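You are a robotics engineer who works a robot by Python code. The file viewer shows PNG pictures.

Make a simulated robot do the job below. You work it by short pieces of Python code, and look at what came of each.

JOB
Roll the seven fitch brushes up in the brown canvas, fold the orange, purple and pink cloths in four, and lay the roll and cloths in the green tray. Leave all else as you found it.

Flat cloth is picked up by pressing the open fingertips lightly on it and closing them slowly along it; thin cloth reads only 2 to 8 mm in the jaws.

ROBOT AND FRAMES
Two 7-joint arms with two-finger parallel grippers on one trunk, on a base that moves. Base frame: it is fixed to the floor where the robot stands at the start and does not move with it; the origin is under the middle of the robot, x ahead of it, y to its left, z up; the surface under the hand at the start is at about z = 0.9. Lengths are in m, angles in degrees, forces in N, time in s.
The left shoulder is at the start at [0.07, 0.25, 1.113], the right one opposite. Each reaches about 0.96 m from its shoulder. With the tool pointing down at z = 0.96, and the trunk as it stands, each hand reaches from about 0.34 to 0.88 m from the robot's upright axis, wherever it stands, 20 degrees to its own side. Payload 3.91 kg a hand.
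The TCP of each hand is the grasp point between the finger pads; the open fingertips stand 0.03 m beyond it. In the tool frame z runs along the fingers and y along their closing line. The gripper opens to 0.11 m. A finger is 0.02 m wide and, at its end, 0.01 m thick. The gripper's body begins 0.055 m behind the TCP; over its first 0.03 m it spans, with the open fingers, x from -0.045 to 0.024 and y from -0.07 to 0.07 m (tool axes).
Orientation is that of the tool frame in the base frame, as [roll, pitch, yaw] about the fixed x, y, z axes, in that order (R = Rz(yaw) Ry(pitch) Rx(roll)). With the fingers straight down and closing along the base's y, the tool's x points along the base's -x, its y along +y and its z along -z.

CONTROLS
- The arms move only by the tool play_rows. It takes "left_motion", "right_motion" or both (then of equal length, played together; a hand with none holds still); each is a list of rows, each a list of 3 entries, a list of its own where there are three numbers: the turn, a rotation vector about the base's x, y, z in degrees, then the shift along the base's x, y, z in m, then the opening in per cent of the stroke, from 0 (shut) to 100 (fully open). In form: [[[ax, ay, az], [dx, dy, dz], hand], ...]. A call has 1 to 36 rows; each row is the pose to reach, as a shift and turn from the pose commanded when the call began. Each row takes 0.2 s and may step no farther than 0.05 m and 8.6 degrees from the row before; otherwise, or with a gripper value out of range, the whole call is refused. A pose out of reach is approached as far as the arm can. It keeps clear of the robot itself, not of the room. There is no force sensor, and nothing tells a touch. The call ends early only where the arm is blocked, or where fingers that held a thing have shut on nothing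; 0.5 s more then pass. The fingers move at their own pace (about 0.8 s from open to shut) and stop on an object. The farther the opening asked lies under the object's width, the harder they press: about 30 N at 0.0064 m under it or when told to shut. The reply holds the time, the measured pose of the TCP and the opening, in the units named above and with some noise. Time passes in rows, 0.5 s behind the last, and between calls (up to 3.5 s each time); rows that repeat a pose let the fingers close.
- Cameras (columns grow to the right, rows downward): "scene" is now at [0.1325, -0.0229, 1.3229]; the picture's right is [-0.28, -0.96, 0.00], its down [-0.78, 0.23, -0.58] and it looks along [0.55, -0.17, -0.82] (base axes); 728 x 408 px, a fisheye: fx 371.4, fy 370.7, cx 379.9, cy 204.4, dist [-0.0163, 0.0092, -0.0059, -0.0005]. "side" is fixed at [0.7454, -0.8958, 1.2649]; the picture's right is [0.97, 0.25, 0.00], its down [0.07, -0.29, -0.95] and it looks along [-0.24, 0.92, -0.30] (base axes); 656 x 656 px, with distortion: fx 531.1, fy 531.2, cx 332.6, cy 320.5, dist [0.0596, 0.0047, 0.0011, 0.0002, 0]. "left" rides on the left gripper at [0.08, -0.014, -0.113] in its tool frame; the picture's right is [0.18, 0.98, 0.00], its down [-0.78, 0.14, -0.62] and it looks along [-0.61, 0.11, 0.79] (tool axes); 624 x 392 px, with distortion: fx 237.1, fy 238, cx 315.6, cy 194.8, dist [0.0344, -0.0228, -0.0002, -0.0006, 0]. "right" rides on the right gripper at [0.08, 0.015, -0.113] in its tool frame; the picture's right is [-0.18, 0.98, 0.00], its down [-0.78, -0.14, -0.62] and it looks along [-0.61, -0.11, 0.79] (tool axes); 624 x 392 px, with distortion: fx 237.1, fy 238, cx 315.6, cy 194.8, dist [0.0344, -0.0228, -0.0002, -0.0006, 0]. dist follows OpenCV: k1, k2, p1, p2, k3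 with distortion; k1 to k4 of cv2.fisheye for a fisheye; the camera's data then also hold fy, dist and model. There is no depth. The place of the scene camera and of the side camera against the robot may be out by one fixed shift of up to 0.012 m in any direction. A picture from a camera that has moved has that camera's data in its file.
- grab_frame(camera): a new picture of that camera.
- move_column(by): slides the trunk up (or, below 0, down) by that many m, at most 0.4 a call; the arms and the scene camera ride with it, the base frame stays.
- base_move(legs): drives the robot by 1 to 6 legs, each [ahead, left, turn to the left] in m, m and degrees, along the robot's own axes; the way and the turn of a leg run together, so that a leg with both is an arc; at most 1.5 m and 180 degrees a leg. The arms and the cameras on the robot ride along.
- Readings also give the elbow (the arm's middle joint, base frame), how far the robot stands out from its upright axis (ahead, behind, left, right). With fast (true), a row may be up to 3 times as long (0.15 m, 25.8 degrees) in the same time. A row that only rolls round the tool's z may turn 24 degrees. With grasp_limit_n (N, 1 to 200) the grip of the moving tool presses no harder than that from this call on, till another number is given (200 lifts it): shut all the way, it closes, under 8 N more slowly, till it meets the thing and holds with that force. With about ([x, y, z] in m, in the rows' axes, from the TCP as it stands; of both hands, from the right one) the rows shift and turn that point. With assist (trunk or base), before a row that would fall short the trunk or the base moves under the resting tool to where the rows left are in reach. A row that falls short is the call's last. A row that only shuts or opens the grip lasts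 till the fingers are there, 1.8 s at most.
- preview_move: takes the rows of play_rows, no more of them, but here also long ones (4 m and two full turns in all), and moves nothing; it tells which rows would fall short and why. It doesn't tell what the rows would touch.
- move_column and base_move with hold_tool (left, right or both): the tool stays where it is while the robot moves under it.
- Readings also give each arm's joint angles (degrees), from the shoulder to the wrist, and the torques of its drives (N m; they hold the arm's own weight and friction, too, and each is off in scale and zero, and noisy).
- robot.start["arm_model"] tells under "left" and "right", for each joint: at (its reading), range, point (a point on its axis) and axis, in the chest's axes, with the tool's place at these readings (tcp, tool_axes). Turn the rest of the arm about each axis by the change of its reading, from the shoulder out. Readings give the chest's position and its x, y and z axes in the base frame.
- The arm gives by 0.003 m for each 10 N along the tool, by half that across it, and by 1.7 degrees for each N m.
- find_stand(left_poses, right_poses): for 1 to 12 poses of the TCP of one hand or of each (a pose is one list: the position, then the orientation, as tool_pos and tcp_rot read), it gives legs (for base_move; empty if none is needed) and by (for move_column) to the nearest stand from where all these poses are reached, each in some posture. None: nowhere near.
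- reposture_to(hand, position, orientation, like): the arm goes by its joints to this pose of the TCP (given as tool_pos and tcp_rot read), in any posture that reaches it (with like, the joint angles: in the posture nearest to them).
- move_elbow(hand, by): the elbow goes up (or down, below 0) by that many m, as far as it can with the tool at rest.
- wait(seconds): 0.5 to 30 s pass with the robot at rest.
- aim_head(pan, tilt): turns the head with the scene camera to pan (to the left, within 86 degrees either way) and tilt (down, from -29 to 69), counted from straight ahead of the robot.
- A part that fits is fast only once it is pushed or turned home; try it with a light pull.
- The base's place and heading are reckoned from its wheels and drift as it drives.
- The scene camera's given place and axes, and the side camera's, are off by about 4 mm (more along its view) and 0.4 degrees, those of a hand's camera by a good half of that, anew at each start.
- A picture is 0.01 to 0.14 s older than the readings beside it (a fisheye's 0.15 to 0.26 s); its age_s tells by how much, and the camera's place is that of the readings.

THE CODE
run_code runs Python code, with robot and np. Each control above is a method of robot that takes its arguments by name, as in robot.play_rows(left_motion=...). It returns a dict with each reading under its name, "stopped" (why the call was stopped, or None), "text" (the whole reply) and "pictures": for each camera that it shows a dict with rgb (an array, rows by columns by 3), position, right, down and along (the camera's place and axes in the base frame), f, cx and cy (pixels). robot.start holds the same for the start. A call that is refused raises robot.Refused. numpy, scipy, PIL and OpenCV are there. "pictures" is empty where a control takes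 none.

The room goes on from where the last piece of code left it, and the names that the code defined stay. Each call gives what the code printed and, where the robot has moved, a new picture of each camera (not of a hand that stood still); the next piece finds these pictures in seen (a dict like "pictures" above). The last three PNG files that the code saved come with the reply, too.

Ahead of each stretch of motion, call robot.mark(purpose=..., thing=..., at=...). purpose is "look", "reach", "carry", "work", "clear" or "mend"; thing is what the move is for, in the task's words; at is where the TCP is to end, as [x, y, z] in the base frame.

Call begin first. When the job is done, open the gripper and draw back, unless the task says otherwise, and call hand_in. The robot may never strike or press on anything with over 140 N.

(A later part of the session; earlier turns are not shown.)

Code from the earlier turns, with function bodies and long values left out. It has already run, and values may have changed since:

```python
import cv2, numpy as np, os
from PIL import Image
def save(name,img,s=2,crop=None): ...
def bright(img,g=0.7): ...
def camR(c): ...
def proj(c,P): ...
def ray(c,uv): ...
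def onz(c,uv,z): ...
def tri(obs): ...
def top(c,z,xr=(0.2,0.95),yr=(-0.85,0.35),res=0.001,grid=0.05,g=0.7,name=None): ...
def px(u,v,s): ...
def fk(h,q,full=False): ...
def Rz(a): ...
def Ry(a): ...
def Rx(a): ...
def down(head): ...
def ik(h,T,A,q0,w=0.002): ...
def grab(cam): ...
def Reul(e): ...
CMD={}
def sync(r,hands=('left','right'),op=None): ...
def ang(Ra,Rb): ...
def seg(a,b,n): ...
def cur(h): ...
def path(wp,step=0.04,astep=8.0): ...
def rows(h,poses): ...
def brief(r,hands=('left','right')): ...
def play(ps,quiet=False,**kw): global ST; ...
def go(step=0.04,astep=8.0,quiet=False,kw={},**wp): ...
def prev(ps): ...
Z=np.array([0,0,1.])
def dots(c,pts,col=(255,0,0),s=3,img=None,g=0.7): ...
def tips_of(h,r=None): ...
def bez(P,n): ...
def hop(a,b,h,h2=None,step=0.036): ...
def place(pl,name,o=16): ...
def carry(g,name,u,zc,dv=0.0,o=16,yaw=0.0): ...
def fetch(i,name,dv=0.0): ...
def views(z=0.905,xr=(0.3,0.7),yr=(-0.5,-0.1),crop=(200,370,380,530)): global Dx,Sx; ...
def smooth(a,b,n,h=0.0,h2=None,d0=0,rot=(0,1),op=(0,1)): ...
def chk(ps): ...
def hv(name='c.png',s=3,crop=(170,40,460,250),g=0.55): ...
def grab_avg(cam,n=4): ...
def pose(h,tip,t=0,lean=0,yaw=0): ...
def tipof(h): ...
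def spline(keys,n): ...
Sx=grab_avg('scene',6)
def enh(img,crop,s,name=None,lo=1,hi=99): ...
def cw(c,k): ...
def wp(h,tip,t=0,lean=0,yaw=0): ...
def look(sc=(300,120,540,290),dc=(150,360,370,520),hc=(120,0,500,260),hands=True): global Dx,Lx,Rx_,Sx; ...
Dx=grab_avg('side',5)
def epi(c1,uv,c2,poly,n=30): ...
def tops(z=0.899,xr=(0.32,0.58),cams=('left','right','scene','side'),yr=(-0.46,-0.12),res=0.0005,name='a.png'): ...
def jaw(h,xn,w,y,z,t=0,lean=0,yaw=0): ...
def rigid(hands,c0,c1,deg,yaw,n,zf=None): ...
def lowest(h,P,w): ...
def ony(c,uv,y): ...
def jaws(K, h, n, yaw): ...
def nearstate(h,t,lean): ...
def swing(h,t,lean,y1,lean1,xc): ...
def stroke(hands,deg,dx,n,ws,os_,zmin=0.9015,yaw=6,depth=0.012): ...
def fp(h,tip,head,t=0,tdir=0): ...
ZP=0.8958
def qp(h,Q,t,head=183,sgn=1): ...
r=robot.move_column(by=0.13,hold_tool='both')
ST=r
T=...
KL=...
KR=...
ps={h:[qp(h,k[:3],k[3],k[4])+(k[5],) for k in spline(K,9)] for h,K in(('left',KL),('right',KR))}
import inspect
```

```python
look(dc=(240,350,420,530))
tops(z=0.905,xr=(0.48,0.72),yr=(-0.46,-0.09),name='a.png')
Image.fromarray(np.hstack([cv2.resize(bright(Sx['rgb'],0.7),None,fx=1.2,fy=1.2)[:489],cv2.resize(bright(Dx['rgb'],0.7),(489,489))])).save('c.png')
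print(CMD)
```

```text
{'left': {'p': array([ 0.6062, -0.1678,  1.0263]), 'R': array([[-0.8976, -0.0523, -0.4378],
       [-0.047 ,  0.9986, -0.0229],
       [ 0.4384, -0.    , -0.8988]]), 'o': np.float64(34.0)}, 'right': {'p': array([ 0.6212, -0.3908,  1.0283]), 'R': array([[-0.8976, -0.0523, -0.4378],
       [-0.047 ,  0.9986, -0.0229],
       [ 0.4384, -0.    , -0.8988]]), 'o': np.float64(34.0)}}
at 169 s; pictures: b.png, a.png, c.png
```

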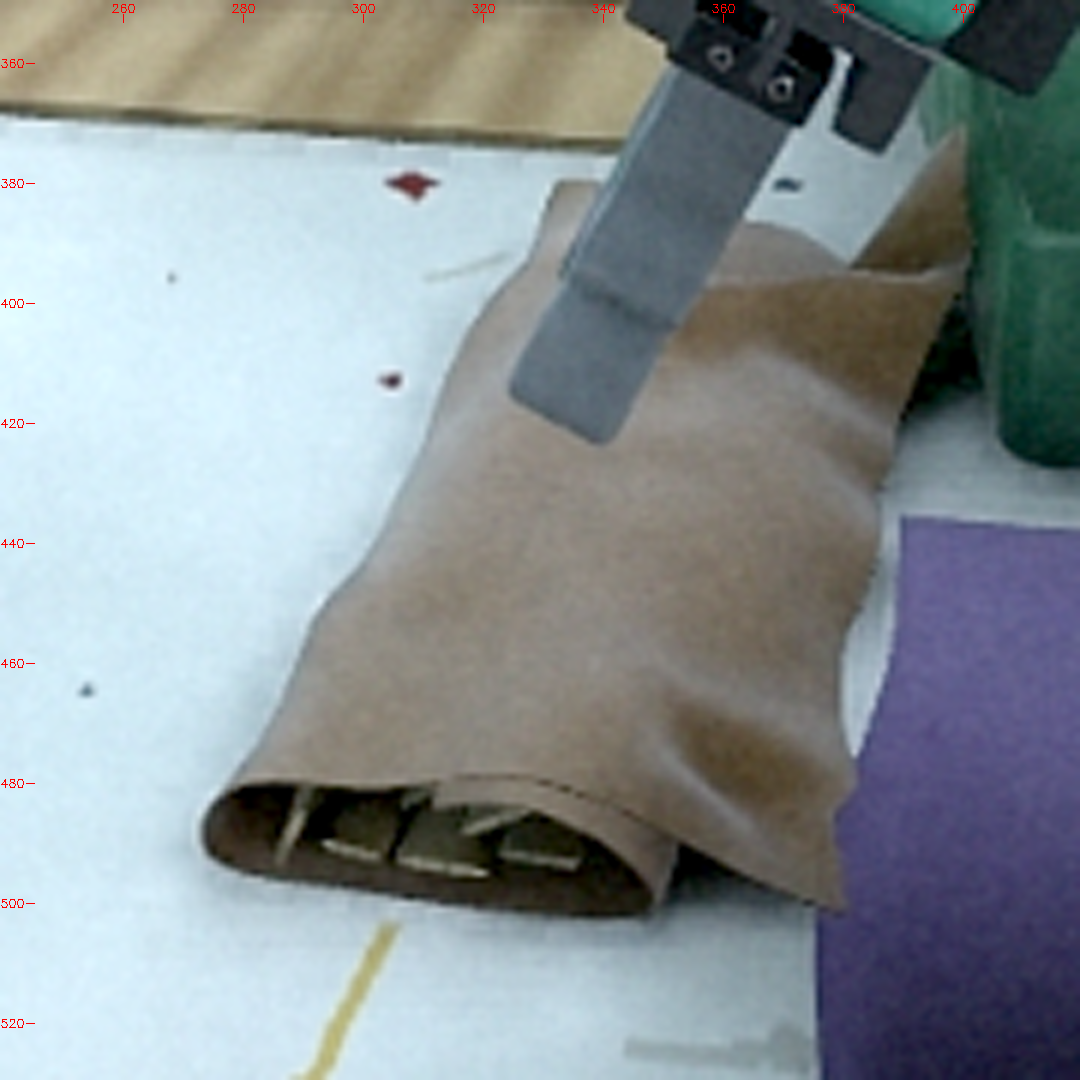

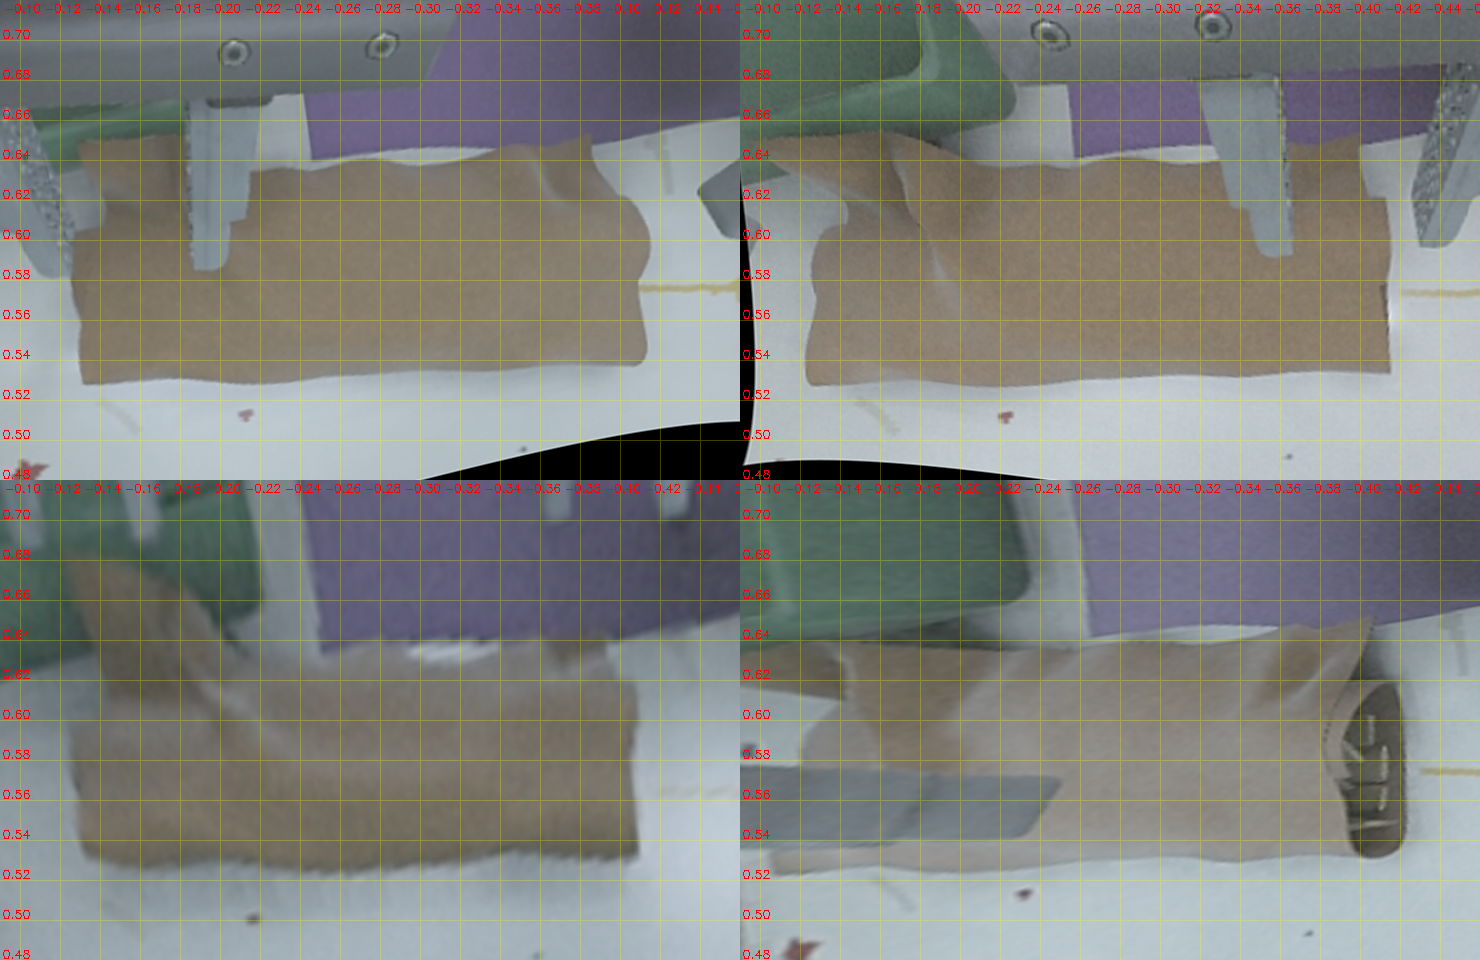

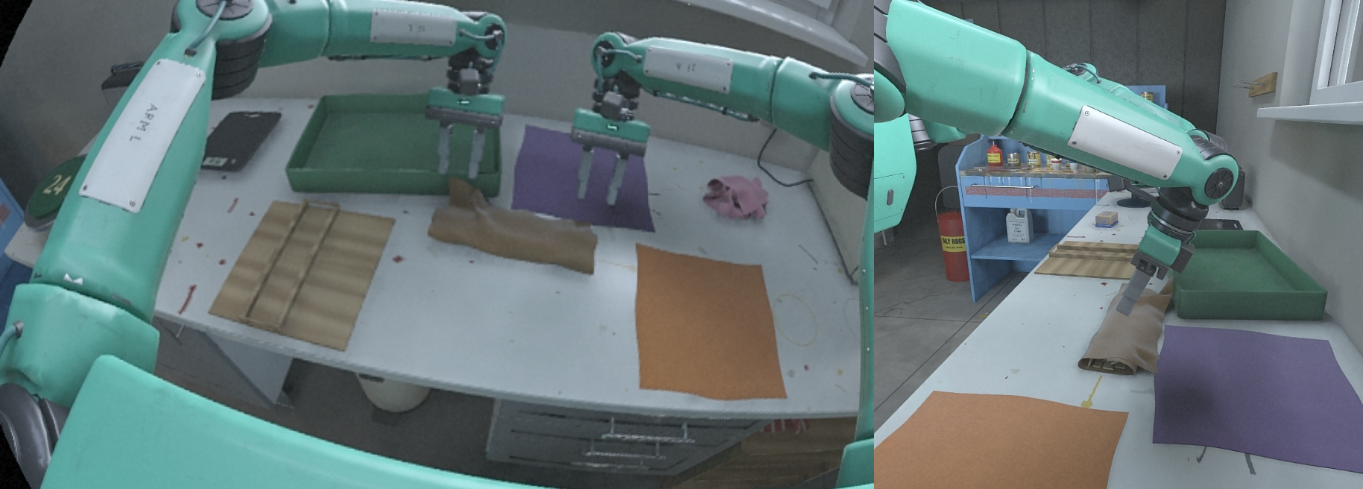

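```python
Lx=grab_avg('left',5); Rx_=grab_avg('right',5)
tops(z=0.899,xr=(0.56,0.69),yr=(-0.36,-0.16),res=0.00028,name='a.png')
top(robot.start['pictures']['scene'],0.899,xr=(0.25,0.75),yr=(-0.55,-0.0),res=0.0007,name='b.png')
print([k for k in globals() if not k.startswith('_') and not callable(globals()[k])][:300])
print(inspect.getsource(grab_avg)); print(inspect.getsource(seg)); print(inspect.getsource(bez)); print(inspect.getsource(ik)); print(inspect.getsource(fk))
print({k:v for k,v in ST.items() if k not in('pictures','text')})
```

```text
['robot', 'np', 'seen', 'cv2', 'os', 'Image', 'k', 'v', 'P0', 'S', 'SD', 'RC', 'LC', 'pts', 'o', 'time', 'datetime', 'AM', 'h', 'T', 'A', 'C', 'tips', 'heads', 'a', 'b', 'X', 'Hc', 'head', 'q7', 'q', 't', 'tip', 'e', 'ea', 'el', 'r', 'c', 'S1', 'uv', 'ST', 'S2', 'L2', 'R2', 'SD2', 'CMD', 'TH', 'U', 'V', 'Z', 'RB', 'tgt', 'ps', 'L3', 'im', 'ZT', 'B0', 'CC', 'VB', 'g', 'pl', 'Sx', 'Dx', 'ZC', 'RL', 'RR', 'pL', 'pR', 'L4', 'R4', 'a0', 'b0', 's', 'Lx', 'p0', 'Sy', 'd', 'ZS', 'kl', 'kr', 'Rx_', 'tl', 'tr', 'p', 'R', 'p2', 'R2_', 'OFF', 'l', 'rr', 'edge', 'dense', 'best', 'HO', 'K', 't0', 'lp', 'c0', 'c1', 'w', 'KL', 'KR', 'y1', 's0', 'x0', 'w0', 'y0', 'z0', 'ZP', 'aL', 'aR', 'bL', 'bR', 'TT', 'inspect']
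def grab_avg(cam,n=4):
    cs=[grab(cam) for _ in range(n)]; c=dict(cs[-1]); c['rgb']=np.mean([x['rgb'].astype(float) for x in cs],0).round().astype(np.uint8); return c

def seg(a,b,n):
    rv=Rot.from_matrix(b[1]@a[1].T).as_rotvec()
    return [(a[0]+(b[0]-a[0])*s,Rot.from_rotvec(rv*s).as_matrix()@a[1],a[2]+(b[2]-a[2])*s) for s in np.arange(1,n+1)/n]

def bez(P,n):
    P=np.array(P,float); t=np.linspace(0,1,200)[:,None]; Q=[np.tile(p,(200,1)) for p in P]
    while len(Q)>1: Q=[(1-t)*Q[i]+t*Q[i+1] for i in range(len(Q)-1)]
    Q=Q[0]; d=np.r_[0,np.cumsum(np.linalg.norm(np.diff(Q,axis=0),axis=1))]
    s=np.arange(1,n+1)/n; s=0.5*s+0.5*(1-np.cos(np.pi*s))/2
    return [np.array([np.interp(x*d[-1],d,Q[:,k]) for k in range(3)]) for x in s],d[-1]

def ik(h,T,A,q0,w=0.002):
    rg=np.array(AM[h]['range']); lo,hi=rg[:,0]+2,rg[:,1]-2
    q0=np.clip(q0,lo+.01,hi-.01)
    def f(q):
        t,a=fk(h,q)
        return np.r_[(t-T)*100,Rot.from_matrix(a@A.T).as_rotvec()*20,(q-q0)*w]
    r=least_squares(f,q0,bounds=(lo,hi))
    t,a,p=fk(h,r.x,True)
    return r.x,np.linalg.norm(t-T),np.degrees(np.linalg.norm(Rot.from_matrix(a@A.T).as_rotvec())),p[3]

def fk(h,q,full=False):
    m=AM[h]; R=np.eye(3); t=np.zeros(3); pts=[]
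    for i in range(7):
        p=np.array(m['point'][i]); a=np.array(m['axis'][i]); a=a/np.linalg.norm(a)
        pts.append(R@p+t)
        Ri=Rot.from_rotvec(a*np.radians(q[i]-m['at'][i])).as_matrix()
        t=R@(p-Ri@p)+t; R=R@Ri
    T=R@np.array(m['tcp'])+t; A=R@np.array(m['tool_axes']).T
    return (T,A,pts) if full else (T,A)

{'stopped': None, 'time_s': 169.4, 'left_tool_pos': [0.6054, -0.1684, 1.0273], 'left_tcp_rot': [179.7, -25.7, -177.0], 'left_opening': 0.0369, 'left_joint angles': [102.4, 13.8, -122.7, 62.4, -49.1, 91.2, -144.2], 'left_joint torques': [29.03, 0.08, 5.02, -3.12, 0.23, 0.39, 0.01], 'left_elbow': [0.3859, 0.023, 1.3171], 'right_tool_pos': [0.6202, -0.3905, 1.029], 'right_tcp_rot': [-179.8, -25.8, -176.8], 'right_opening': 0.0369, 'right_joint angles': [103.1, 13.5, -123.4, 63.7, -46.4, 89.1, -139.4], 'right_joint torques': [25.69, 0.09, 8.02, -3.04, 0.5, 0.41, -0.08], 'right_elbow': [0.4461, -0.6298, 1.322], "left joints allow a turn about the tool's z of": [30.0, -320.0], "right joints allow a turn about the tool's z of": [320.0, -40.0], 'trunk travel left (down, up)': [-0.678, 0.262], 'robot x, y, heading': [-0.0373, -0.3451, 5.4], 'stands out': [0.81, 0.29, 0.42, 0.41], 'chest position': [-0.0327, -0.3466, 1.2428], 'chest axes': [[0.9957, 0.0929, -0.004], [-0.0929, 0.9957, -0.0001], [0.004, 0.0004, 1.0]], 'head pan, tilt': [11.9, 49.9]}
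at 169 s; pictures: a.png, b.png
```

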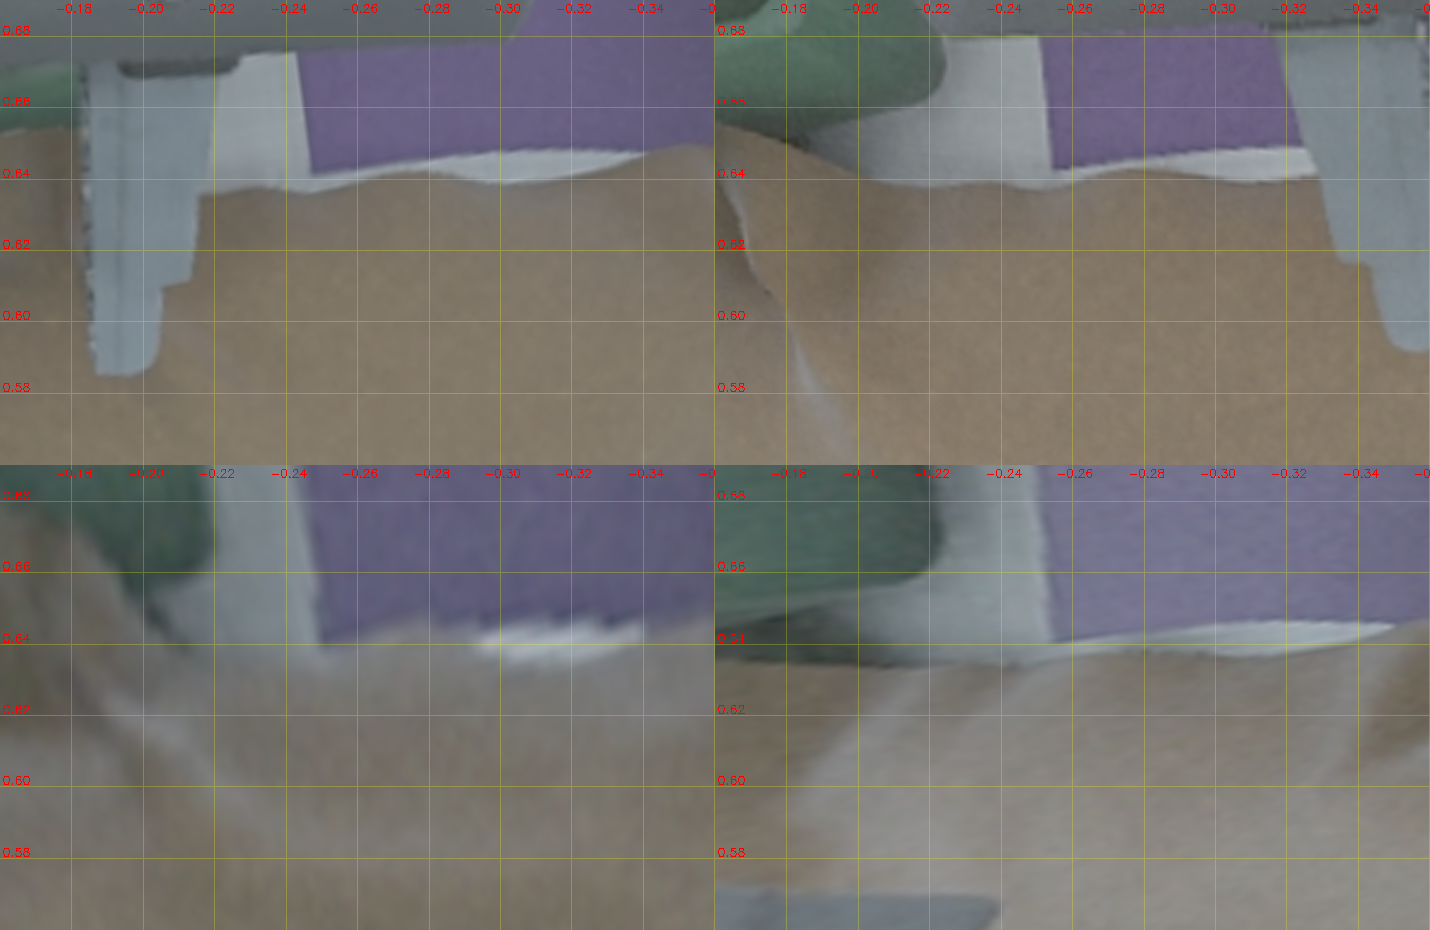

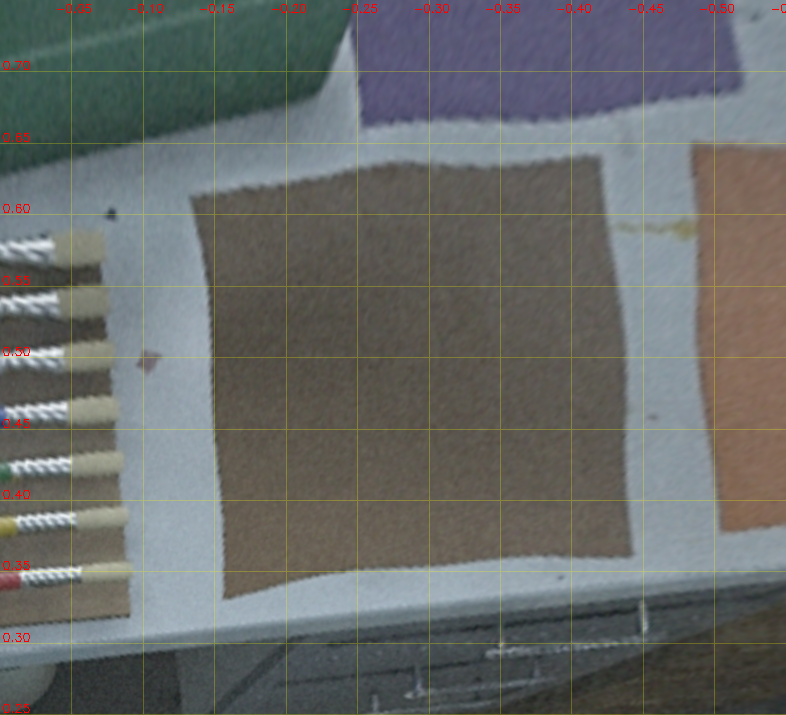

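```python
a=fp('left',[0.6255,-0.251,ZP],182,-6,2)
A=smooth(cur('left'),(a[0]+Z*0.006,a[1],38),7,0.0,0.03)+[(a[0],a[1],38)]*2
A+=[(a[0],a[1],38*(1-k/8)) for k in range(1,9)]+[(a[0],a[1],0)]
K=[(0.6255,-0.251,ZP,-6),(0.622,-0.253,0.925,-4),(0.622,-0.258,0.96,-2),(0.636,-0.263,0.982,0),(0.652,-0.266,0.992,0)]
A+=[fp('left',k[:3],182,k[3],2)+(0,) for k in spline(K,8)]
b=wp('right',[0.585,-0.425,0.985],0,25,2)
B=smooth(cur('right'),(b[0],b[1],85),14,0.01)
B+=[B[-1]]*(len(A)-len(B))
ps={'left':A,'right':B}; chk(ps); prev(ps)
```

```text
left 26 max step 0.024 max turn 2.9
right 26 max step 0.007 max turn 6.5
every row is in reach
at 169 s; pictures: scene, side
```

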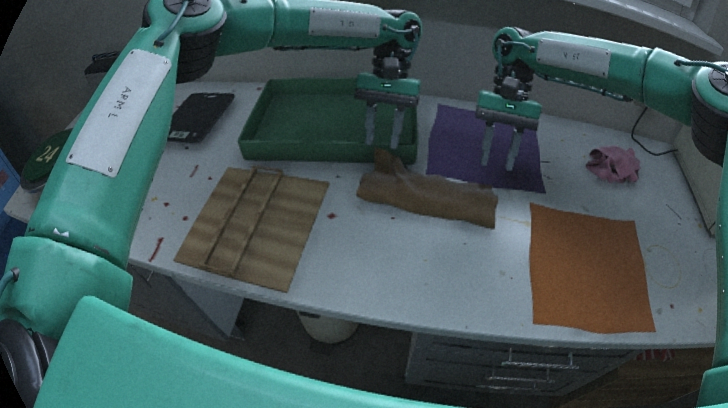

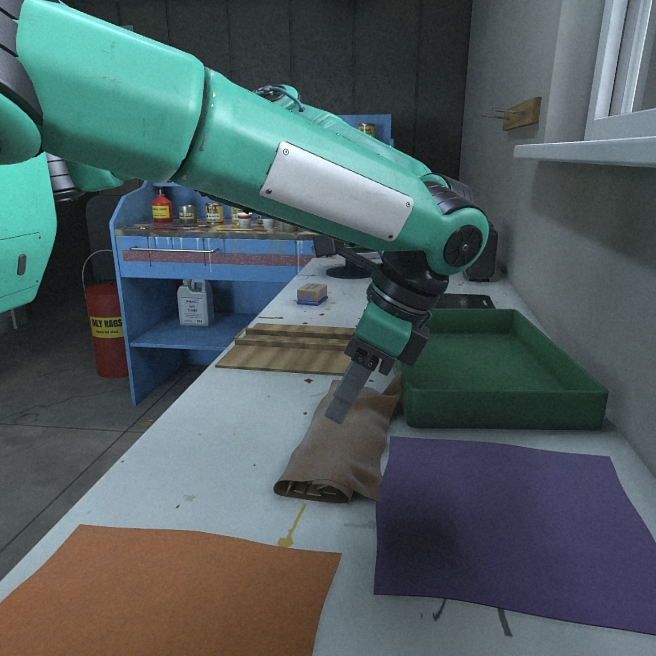

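```python
A[:7]=smooth(cur('left'),(a[0]+Z*0.006,a[1],38),7,0.0,0.06)
robot.mark(purpose='reach',thing='outer end of the brown canvas',at=a[0].round(3).tolist())
play({'left':A[:18],'right':B[:18]})
if ST['left_opening']>0.0008:
    robot.mark(purpose='work',thing='brown canvas roll (draw it tight)',at=A[-1][0].round(3).tolist())
    play({'left':A[18:]})
look(dc=(240,330,440,530),sc=(320,100,540,260))
```

```text
left [ 0.6293 -0.2518  0.9292] [180.0, -5.6, -177.7] open 0.0032 err [ 0.0007 -0.0009  0.0036] aerr 0.5 q [98.1, 6.7, -126.0, 66.9, -62.0, 65.7, -133.4] tq [25.02, 1.08, 3.71, -1.75, -0.05, 0.03, -0.07]
right [ 0.5895 -0.4437  1.0145] [180.0, -25.0, 92.2] open 0.0938 err [-0.0009 -0.      0.0003] aerr 0.2 q [110.5, 37.7, -127.5, 97.3, -55.6, 45.3, -47.8] tq [21.69, -1.91, 9.2, -1.98, 0.3, -0.49, -0.03]
left [ 0.6523 -0.2656  1.0233] [-179.9, 0.3, -177.7] open 0.003 err [0.0003 0.0004 0.0013] aerr 0.4 q [106.1, 6.6, -123.5, 68.3, -61.9, 68.0, -131.5] tq [29.67, 2.45, 6.28, -3.97, 0.03, 0.16, -0.12]
at 177 s; pictures: scene, right, left, side, a.png, b.png, c.png
```

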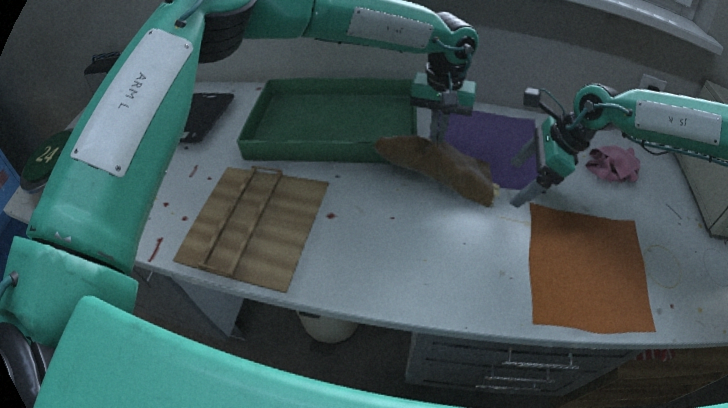

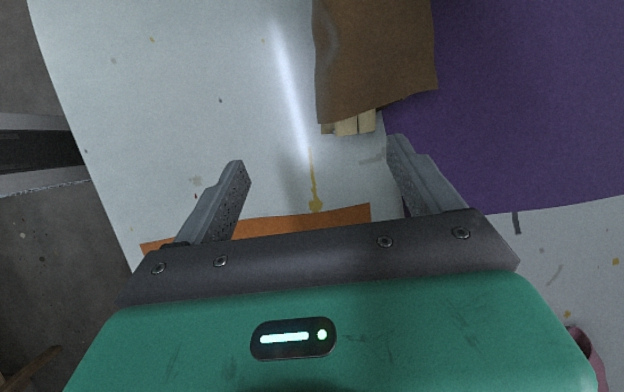

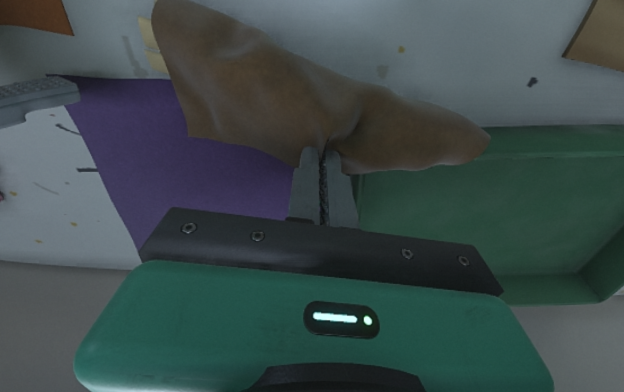

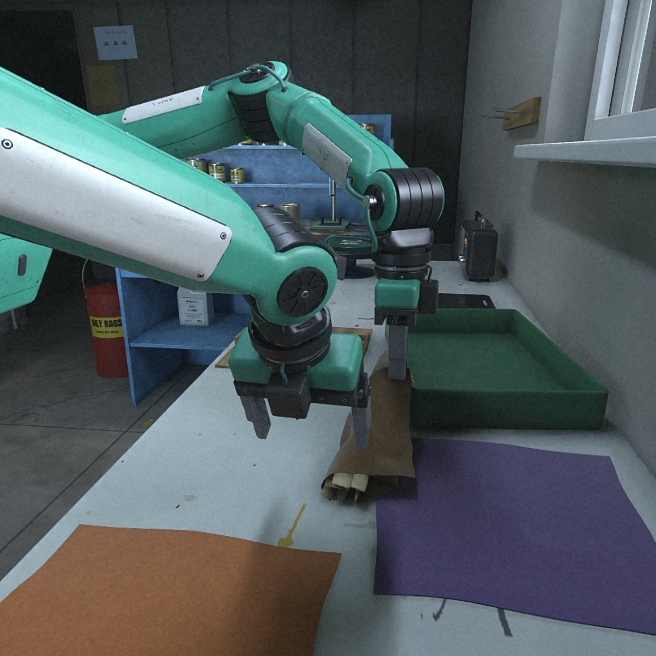

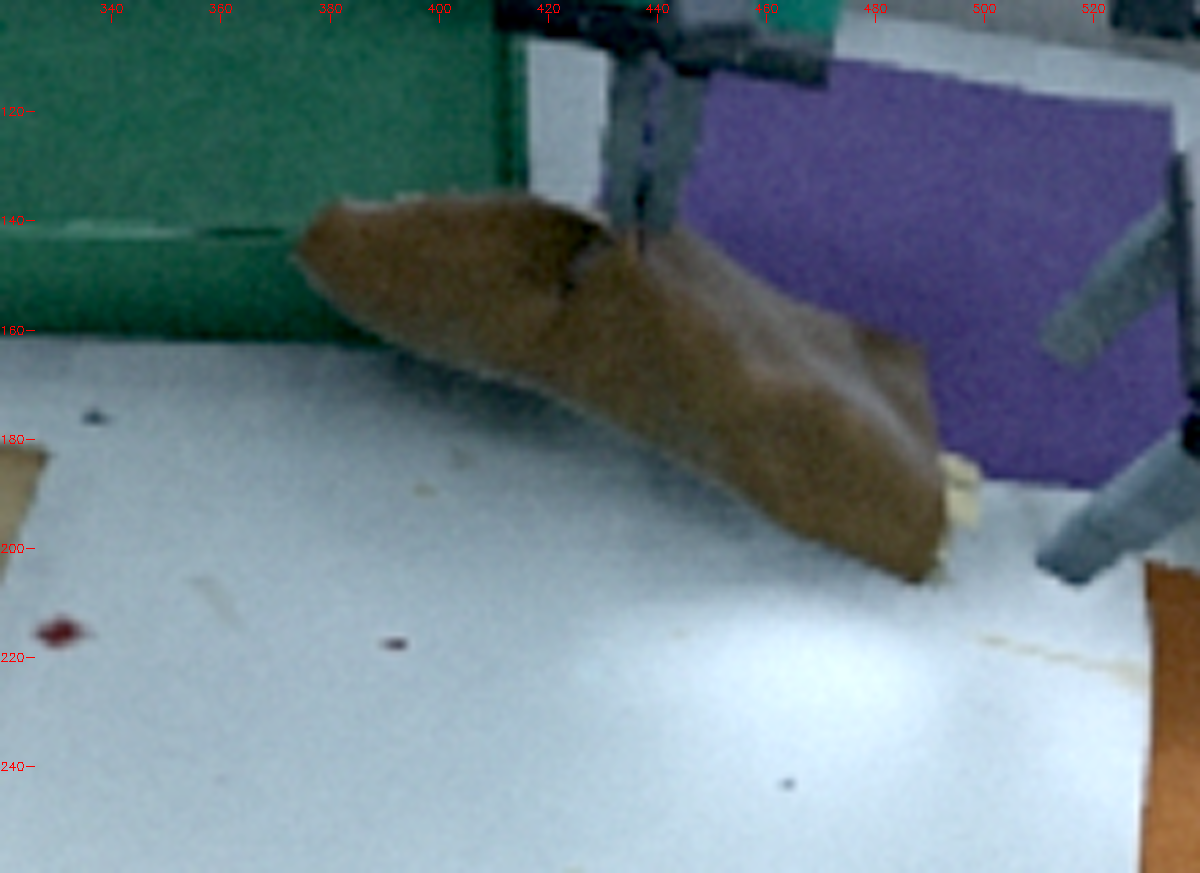

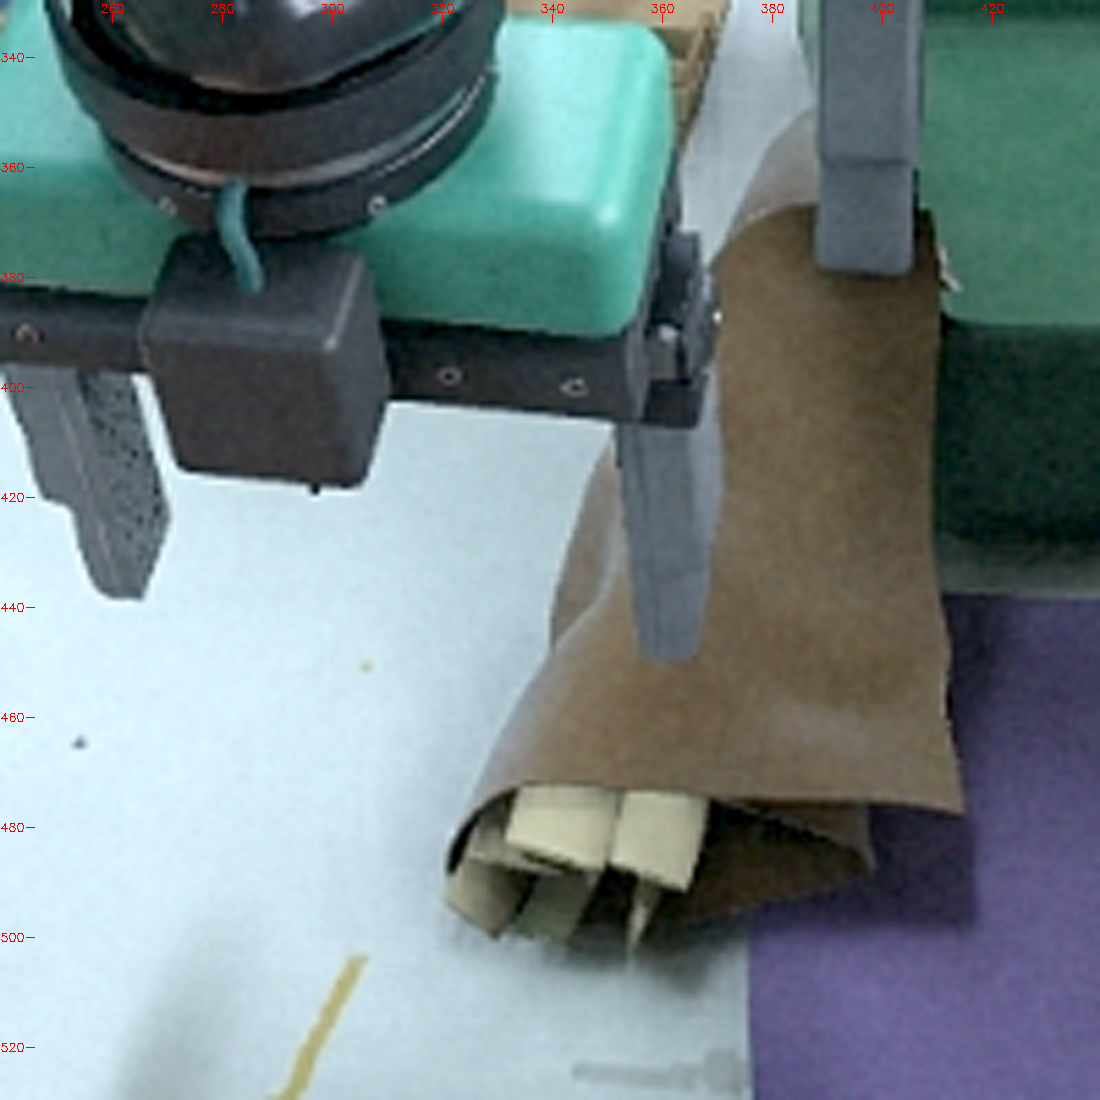

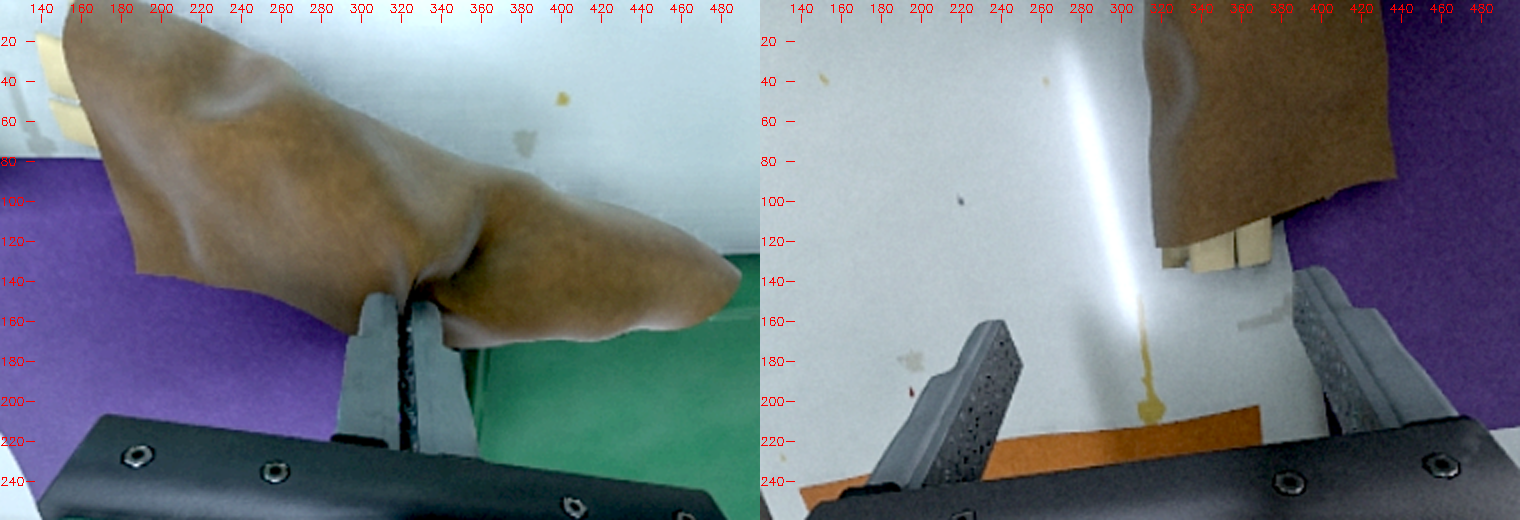

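```python
Lw,Rw,Sw,Dw=cw(Lx,'left'),cw(Rx_,'right'),cw(Sx,'scene'),cw(Dx,'side')
print('left end',tri([(Lw,(489,138)),(Sw,(373.5,146))]))
print('tail right corner',tri([(Lw,(188,137)),(Rw,(438,89)),(Dw,(414.5,477))]))
print('front right',tri([(Rw,(318,123)),(Dw,(322,487))]))
print('head A',tri([(Rw,(374,130)),(Dw,(364,491)),(Lw,(153,72))]))
print('head B',tri([(Rw,(336,135)),(Dw,(332,483))]))
print('rear loop right',px(Rw,[0.66,-0.38,0.91]) if False else '')
Image.fromarray(np.hstack([enh(Lx['rgb'],(120,0,520,220),3)])).save('a.png'); enh(Rx_['rgb'],(280,0,480,180),5,'b.png')
```

```text
left end (array([ 0.6178, -0.1421,  0.9686]), [0.0017, 0.0017])
tail right corner (array([ 0.6888, -0.3822,  0.9256]), [0.0038, 0.0023, 0.0033])
front right (array([ 0.5845, -0.3966,  0.9045]), [0.0, 0.0])
head A (array([ 0.638 , -0.4084,  0.9164]), [0.0027, 0.0033, 0.0057])
head B (array([ 0.6002, -0.4105,  0.9215]), [0.0005, 0.0005])
rear loop right
at 177 s; pictures: a.png, b.png
```

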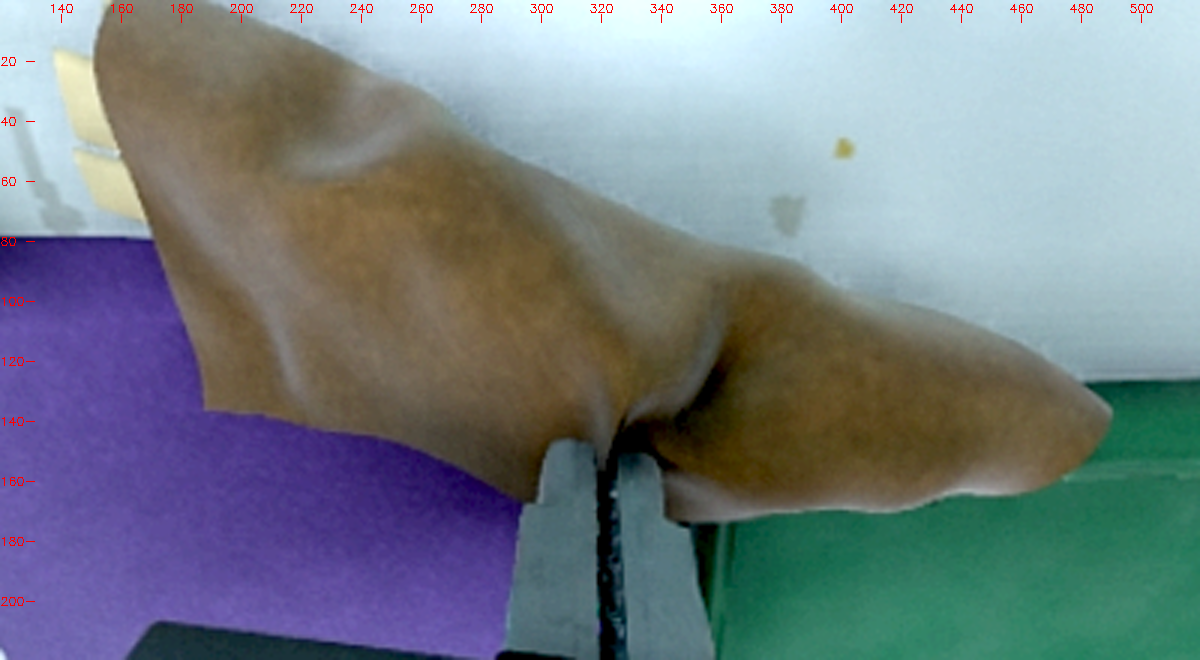

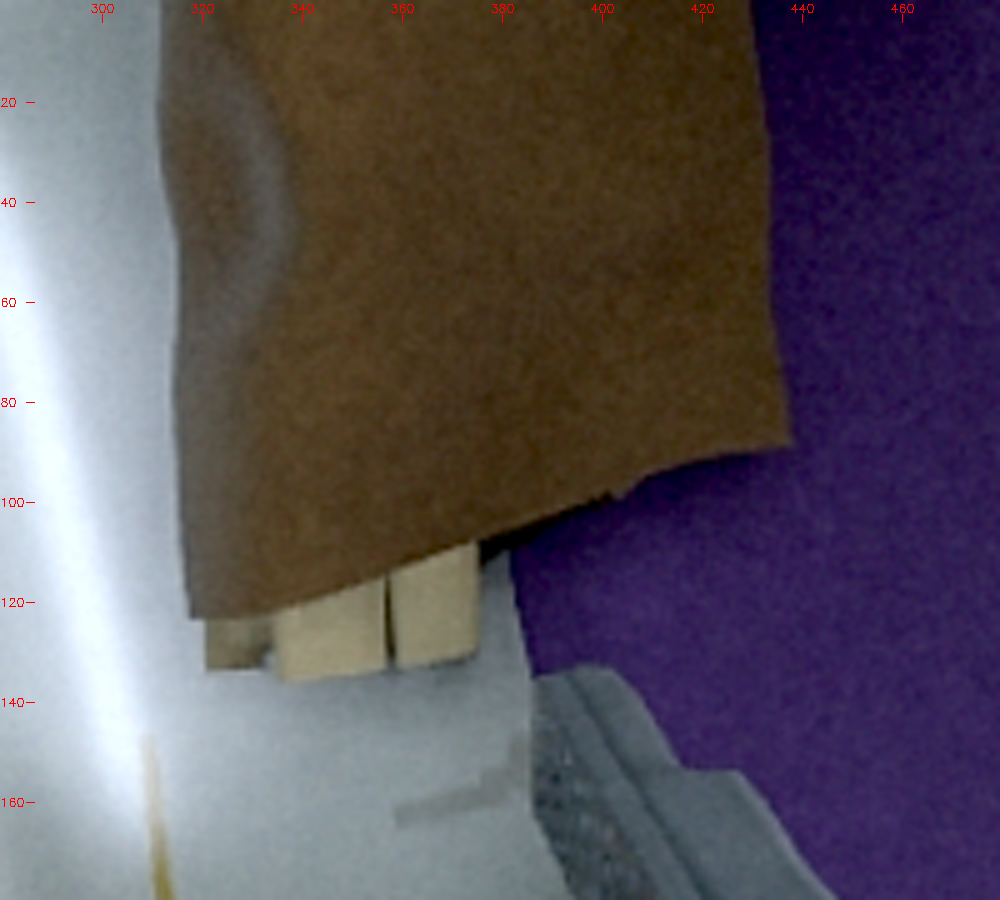

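```python
K=[(0.585,-0.425,0.985,25,85),(0.598,-0.432,0.95,27,74),(0.608,-0.426,0.92,29,64),(0.610,-0.412,0.908,30,61),(0.610,-0.397,0.9058,30,60)]
B=[wp('right',k[:3],0,k[3],2)+(k[4],) for k in spline(K,7)]
print(lowest('right',B[-1],0.066))
robot.mark(purpose='mend',thing='brush heads at the end of the canvas roll',at=B[-1][0].round(3).tolist())
play({'right':B})
look(dc=(240,330,440,530),sc=(320,100,540,260),hc=(120,0,500,260))
```

```text
[0.9008, 0.9569]
right [ 0.6151 -0.4181  0.9334] [180.0, -29.9, 92.0] open 0.0658 err [-0.0004 -0.0001 -0.0004] aerr 0.1 q [97.6, 34.4, -123.4, 88.4, -54.7, 39.6, -54.5] tq [23.12, -0.05, 9.3, -1.13, 0.43, -0.29, -0.1]
at 179 s; pictures: scene, right, side, a.png, b.png, c.png
```

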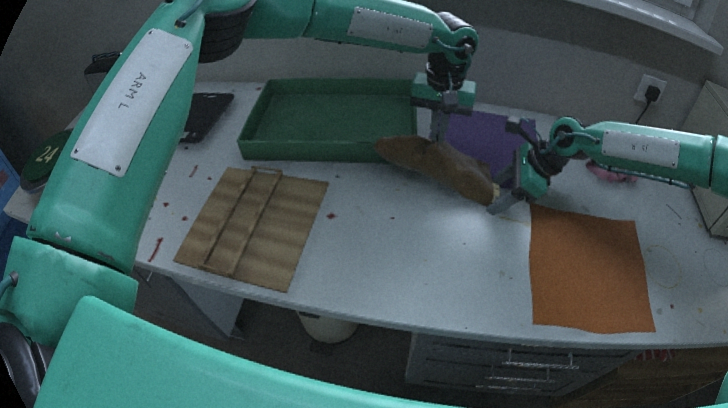

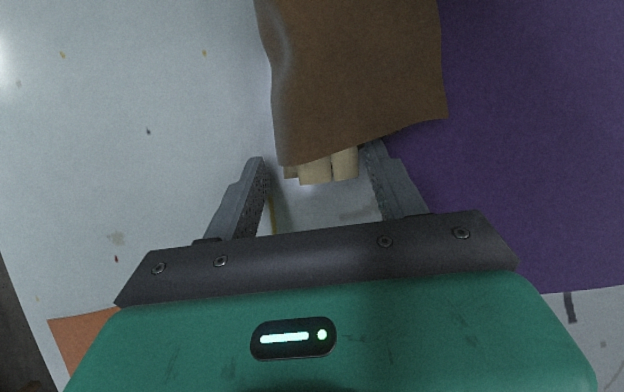

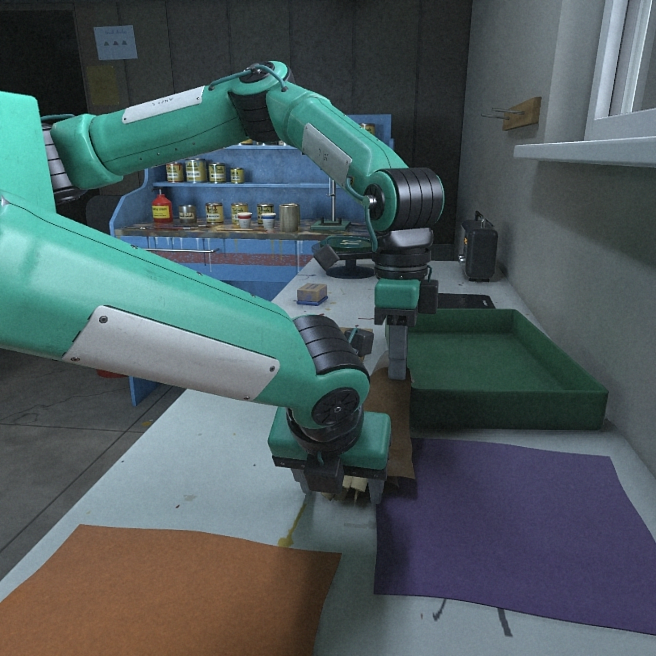

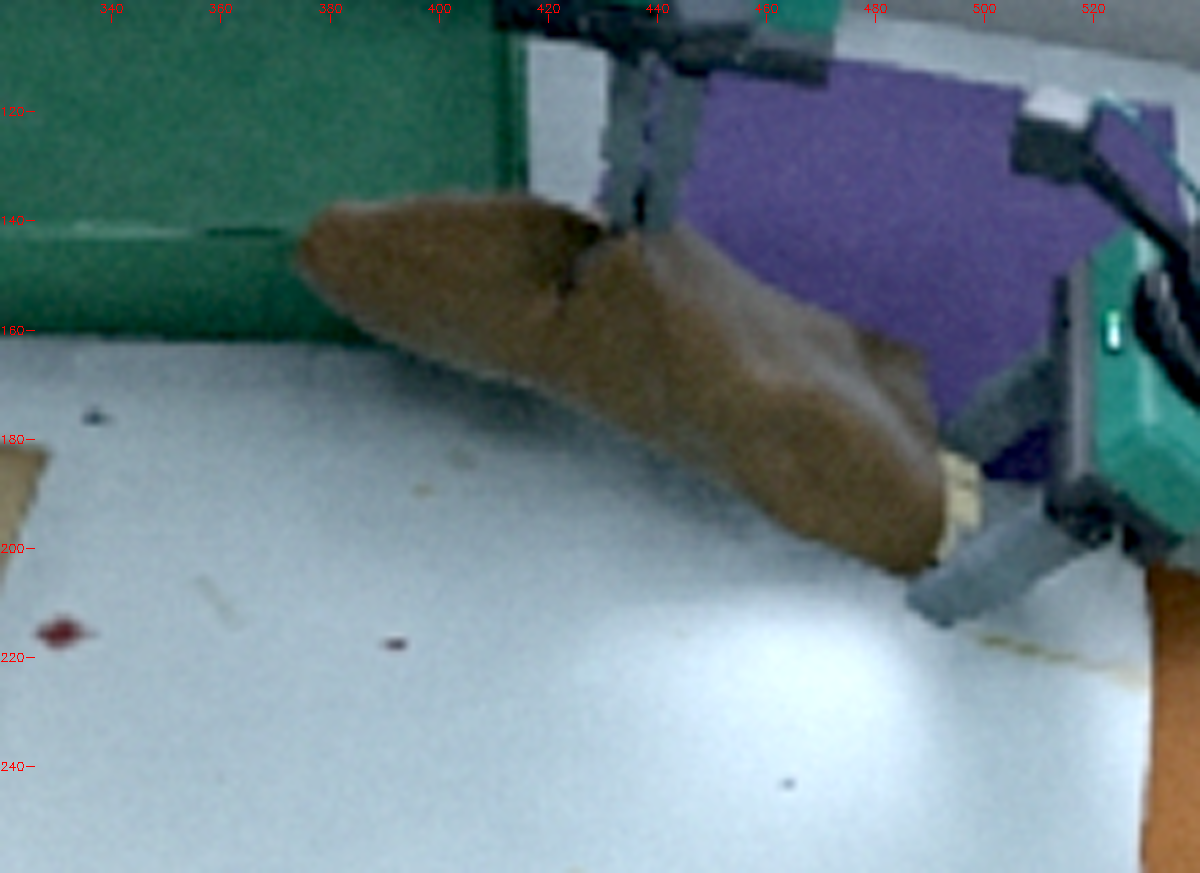

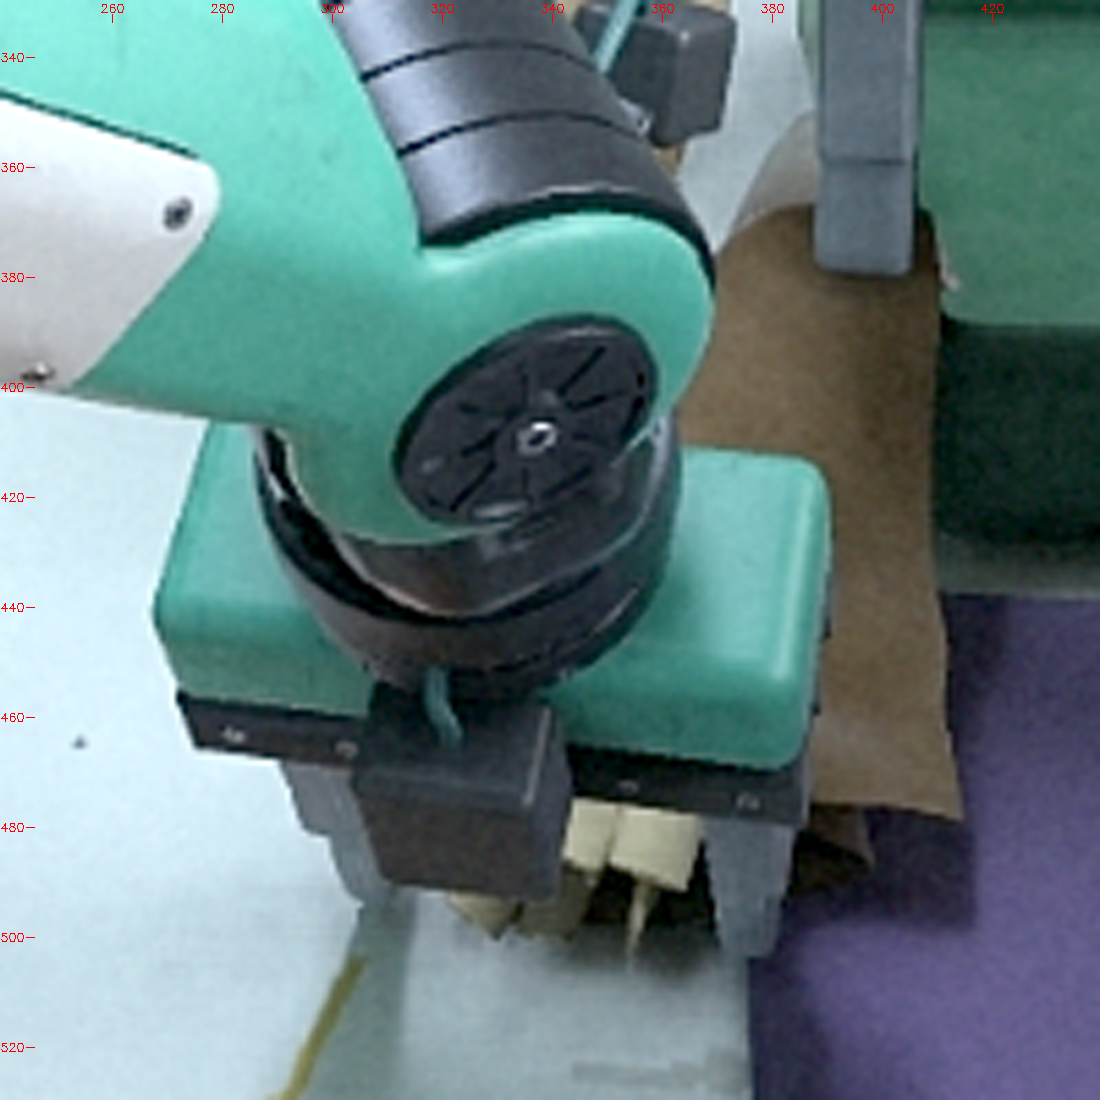

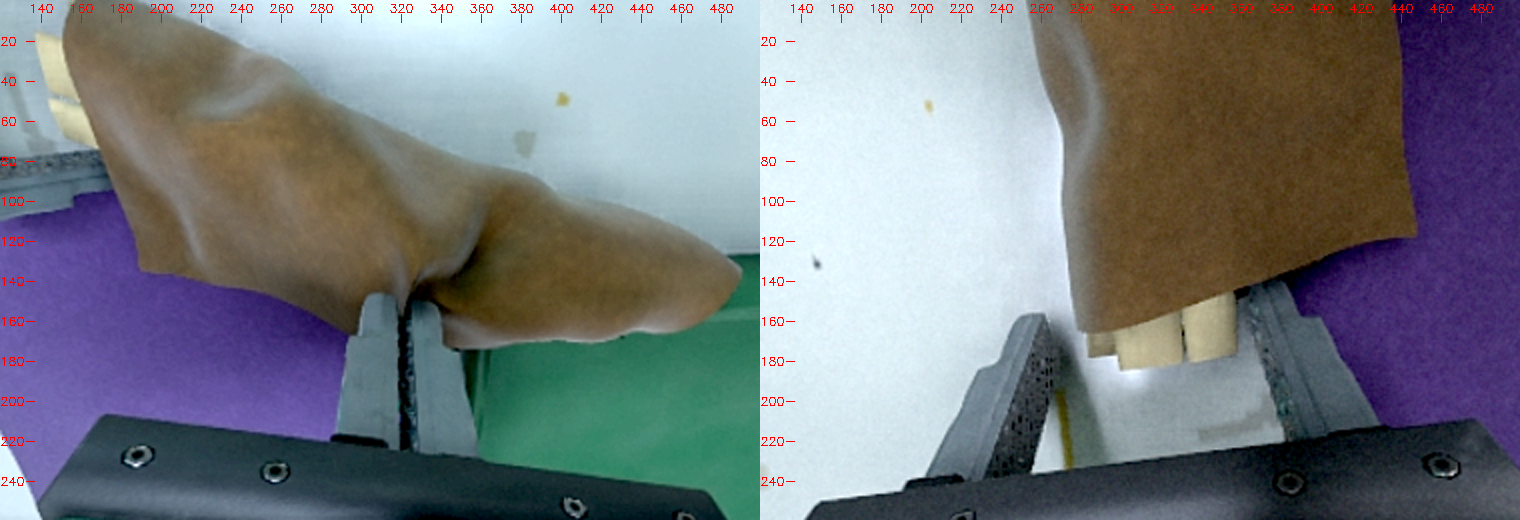

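```python
s=lambda k,n:(1-np.cos(np.pi*k/n))/2
n=10; A=[];B=[]
for k in range(1,n+1):
    u=s(k,n)
    A.append(fp('left',[0.652-0.130*u,-0.266+0.002*u,0.992-0.008*u],182,0,2)+(0,))
    B.append(wp('right',[0.610-0.125*u,-0.397+0.004*min(1,k/2),0.9058],0,30,2)+(60-14*min(1,k/3),))
robot.mark(purpose='carry',thing='brown canvas with the brushes (to free table)',at=A[-1][0].round(3).tolist())
play({'left':A,'right':B})
look(dc=(170,330,370,530),sc=(320,130,540,290),hc=(120,0,500,260))
```

```text
left [ 0.5215 -0.2632  1.0148] [-179.8, 0.2, -177.6] open 0.003 err [-0.0005  0.0008  0.0008] aerr 0.5 q [114.6, 13.0, -127.7, 98.0, -67.1, 57.4, -112.7] tq [25.01, 1.63, 6.29, -2.68, -0.08, 0.01, 0.03]
right [ 0.4905 -0.4136  0.9343] [-179.9, -30.1, 91.8] open 0.0508 err [-0.      0.0004  0.0005] aerr 0.2 q [100.3, 41.1, -126.5, 112.1, -78.0, 31.7, -28.6] tq [19.67, -1.53, 8.47, 0.53, 0.39, -0.51, -0.11]
at 182 s; pictures: scene, right, left, side, a.png, b.png, c.png
```

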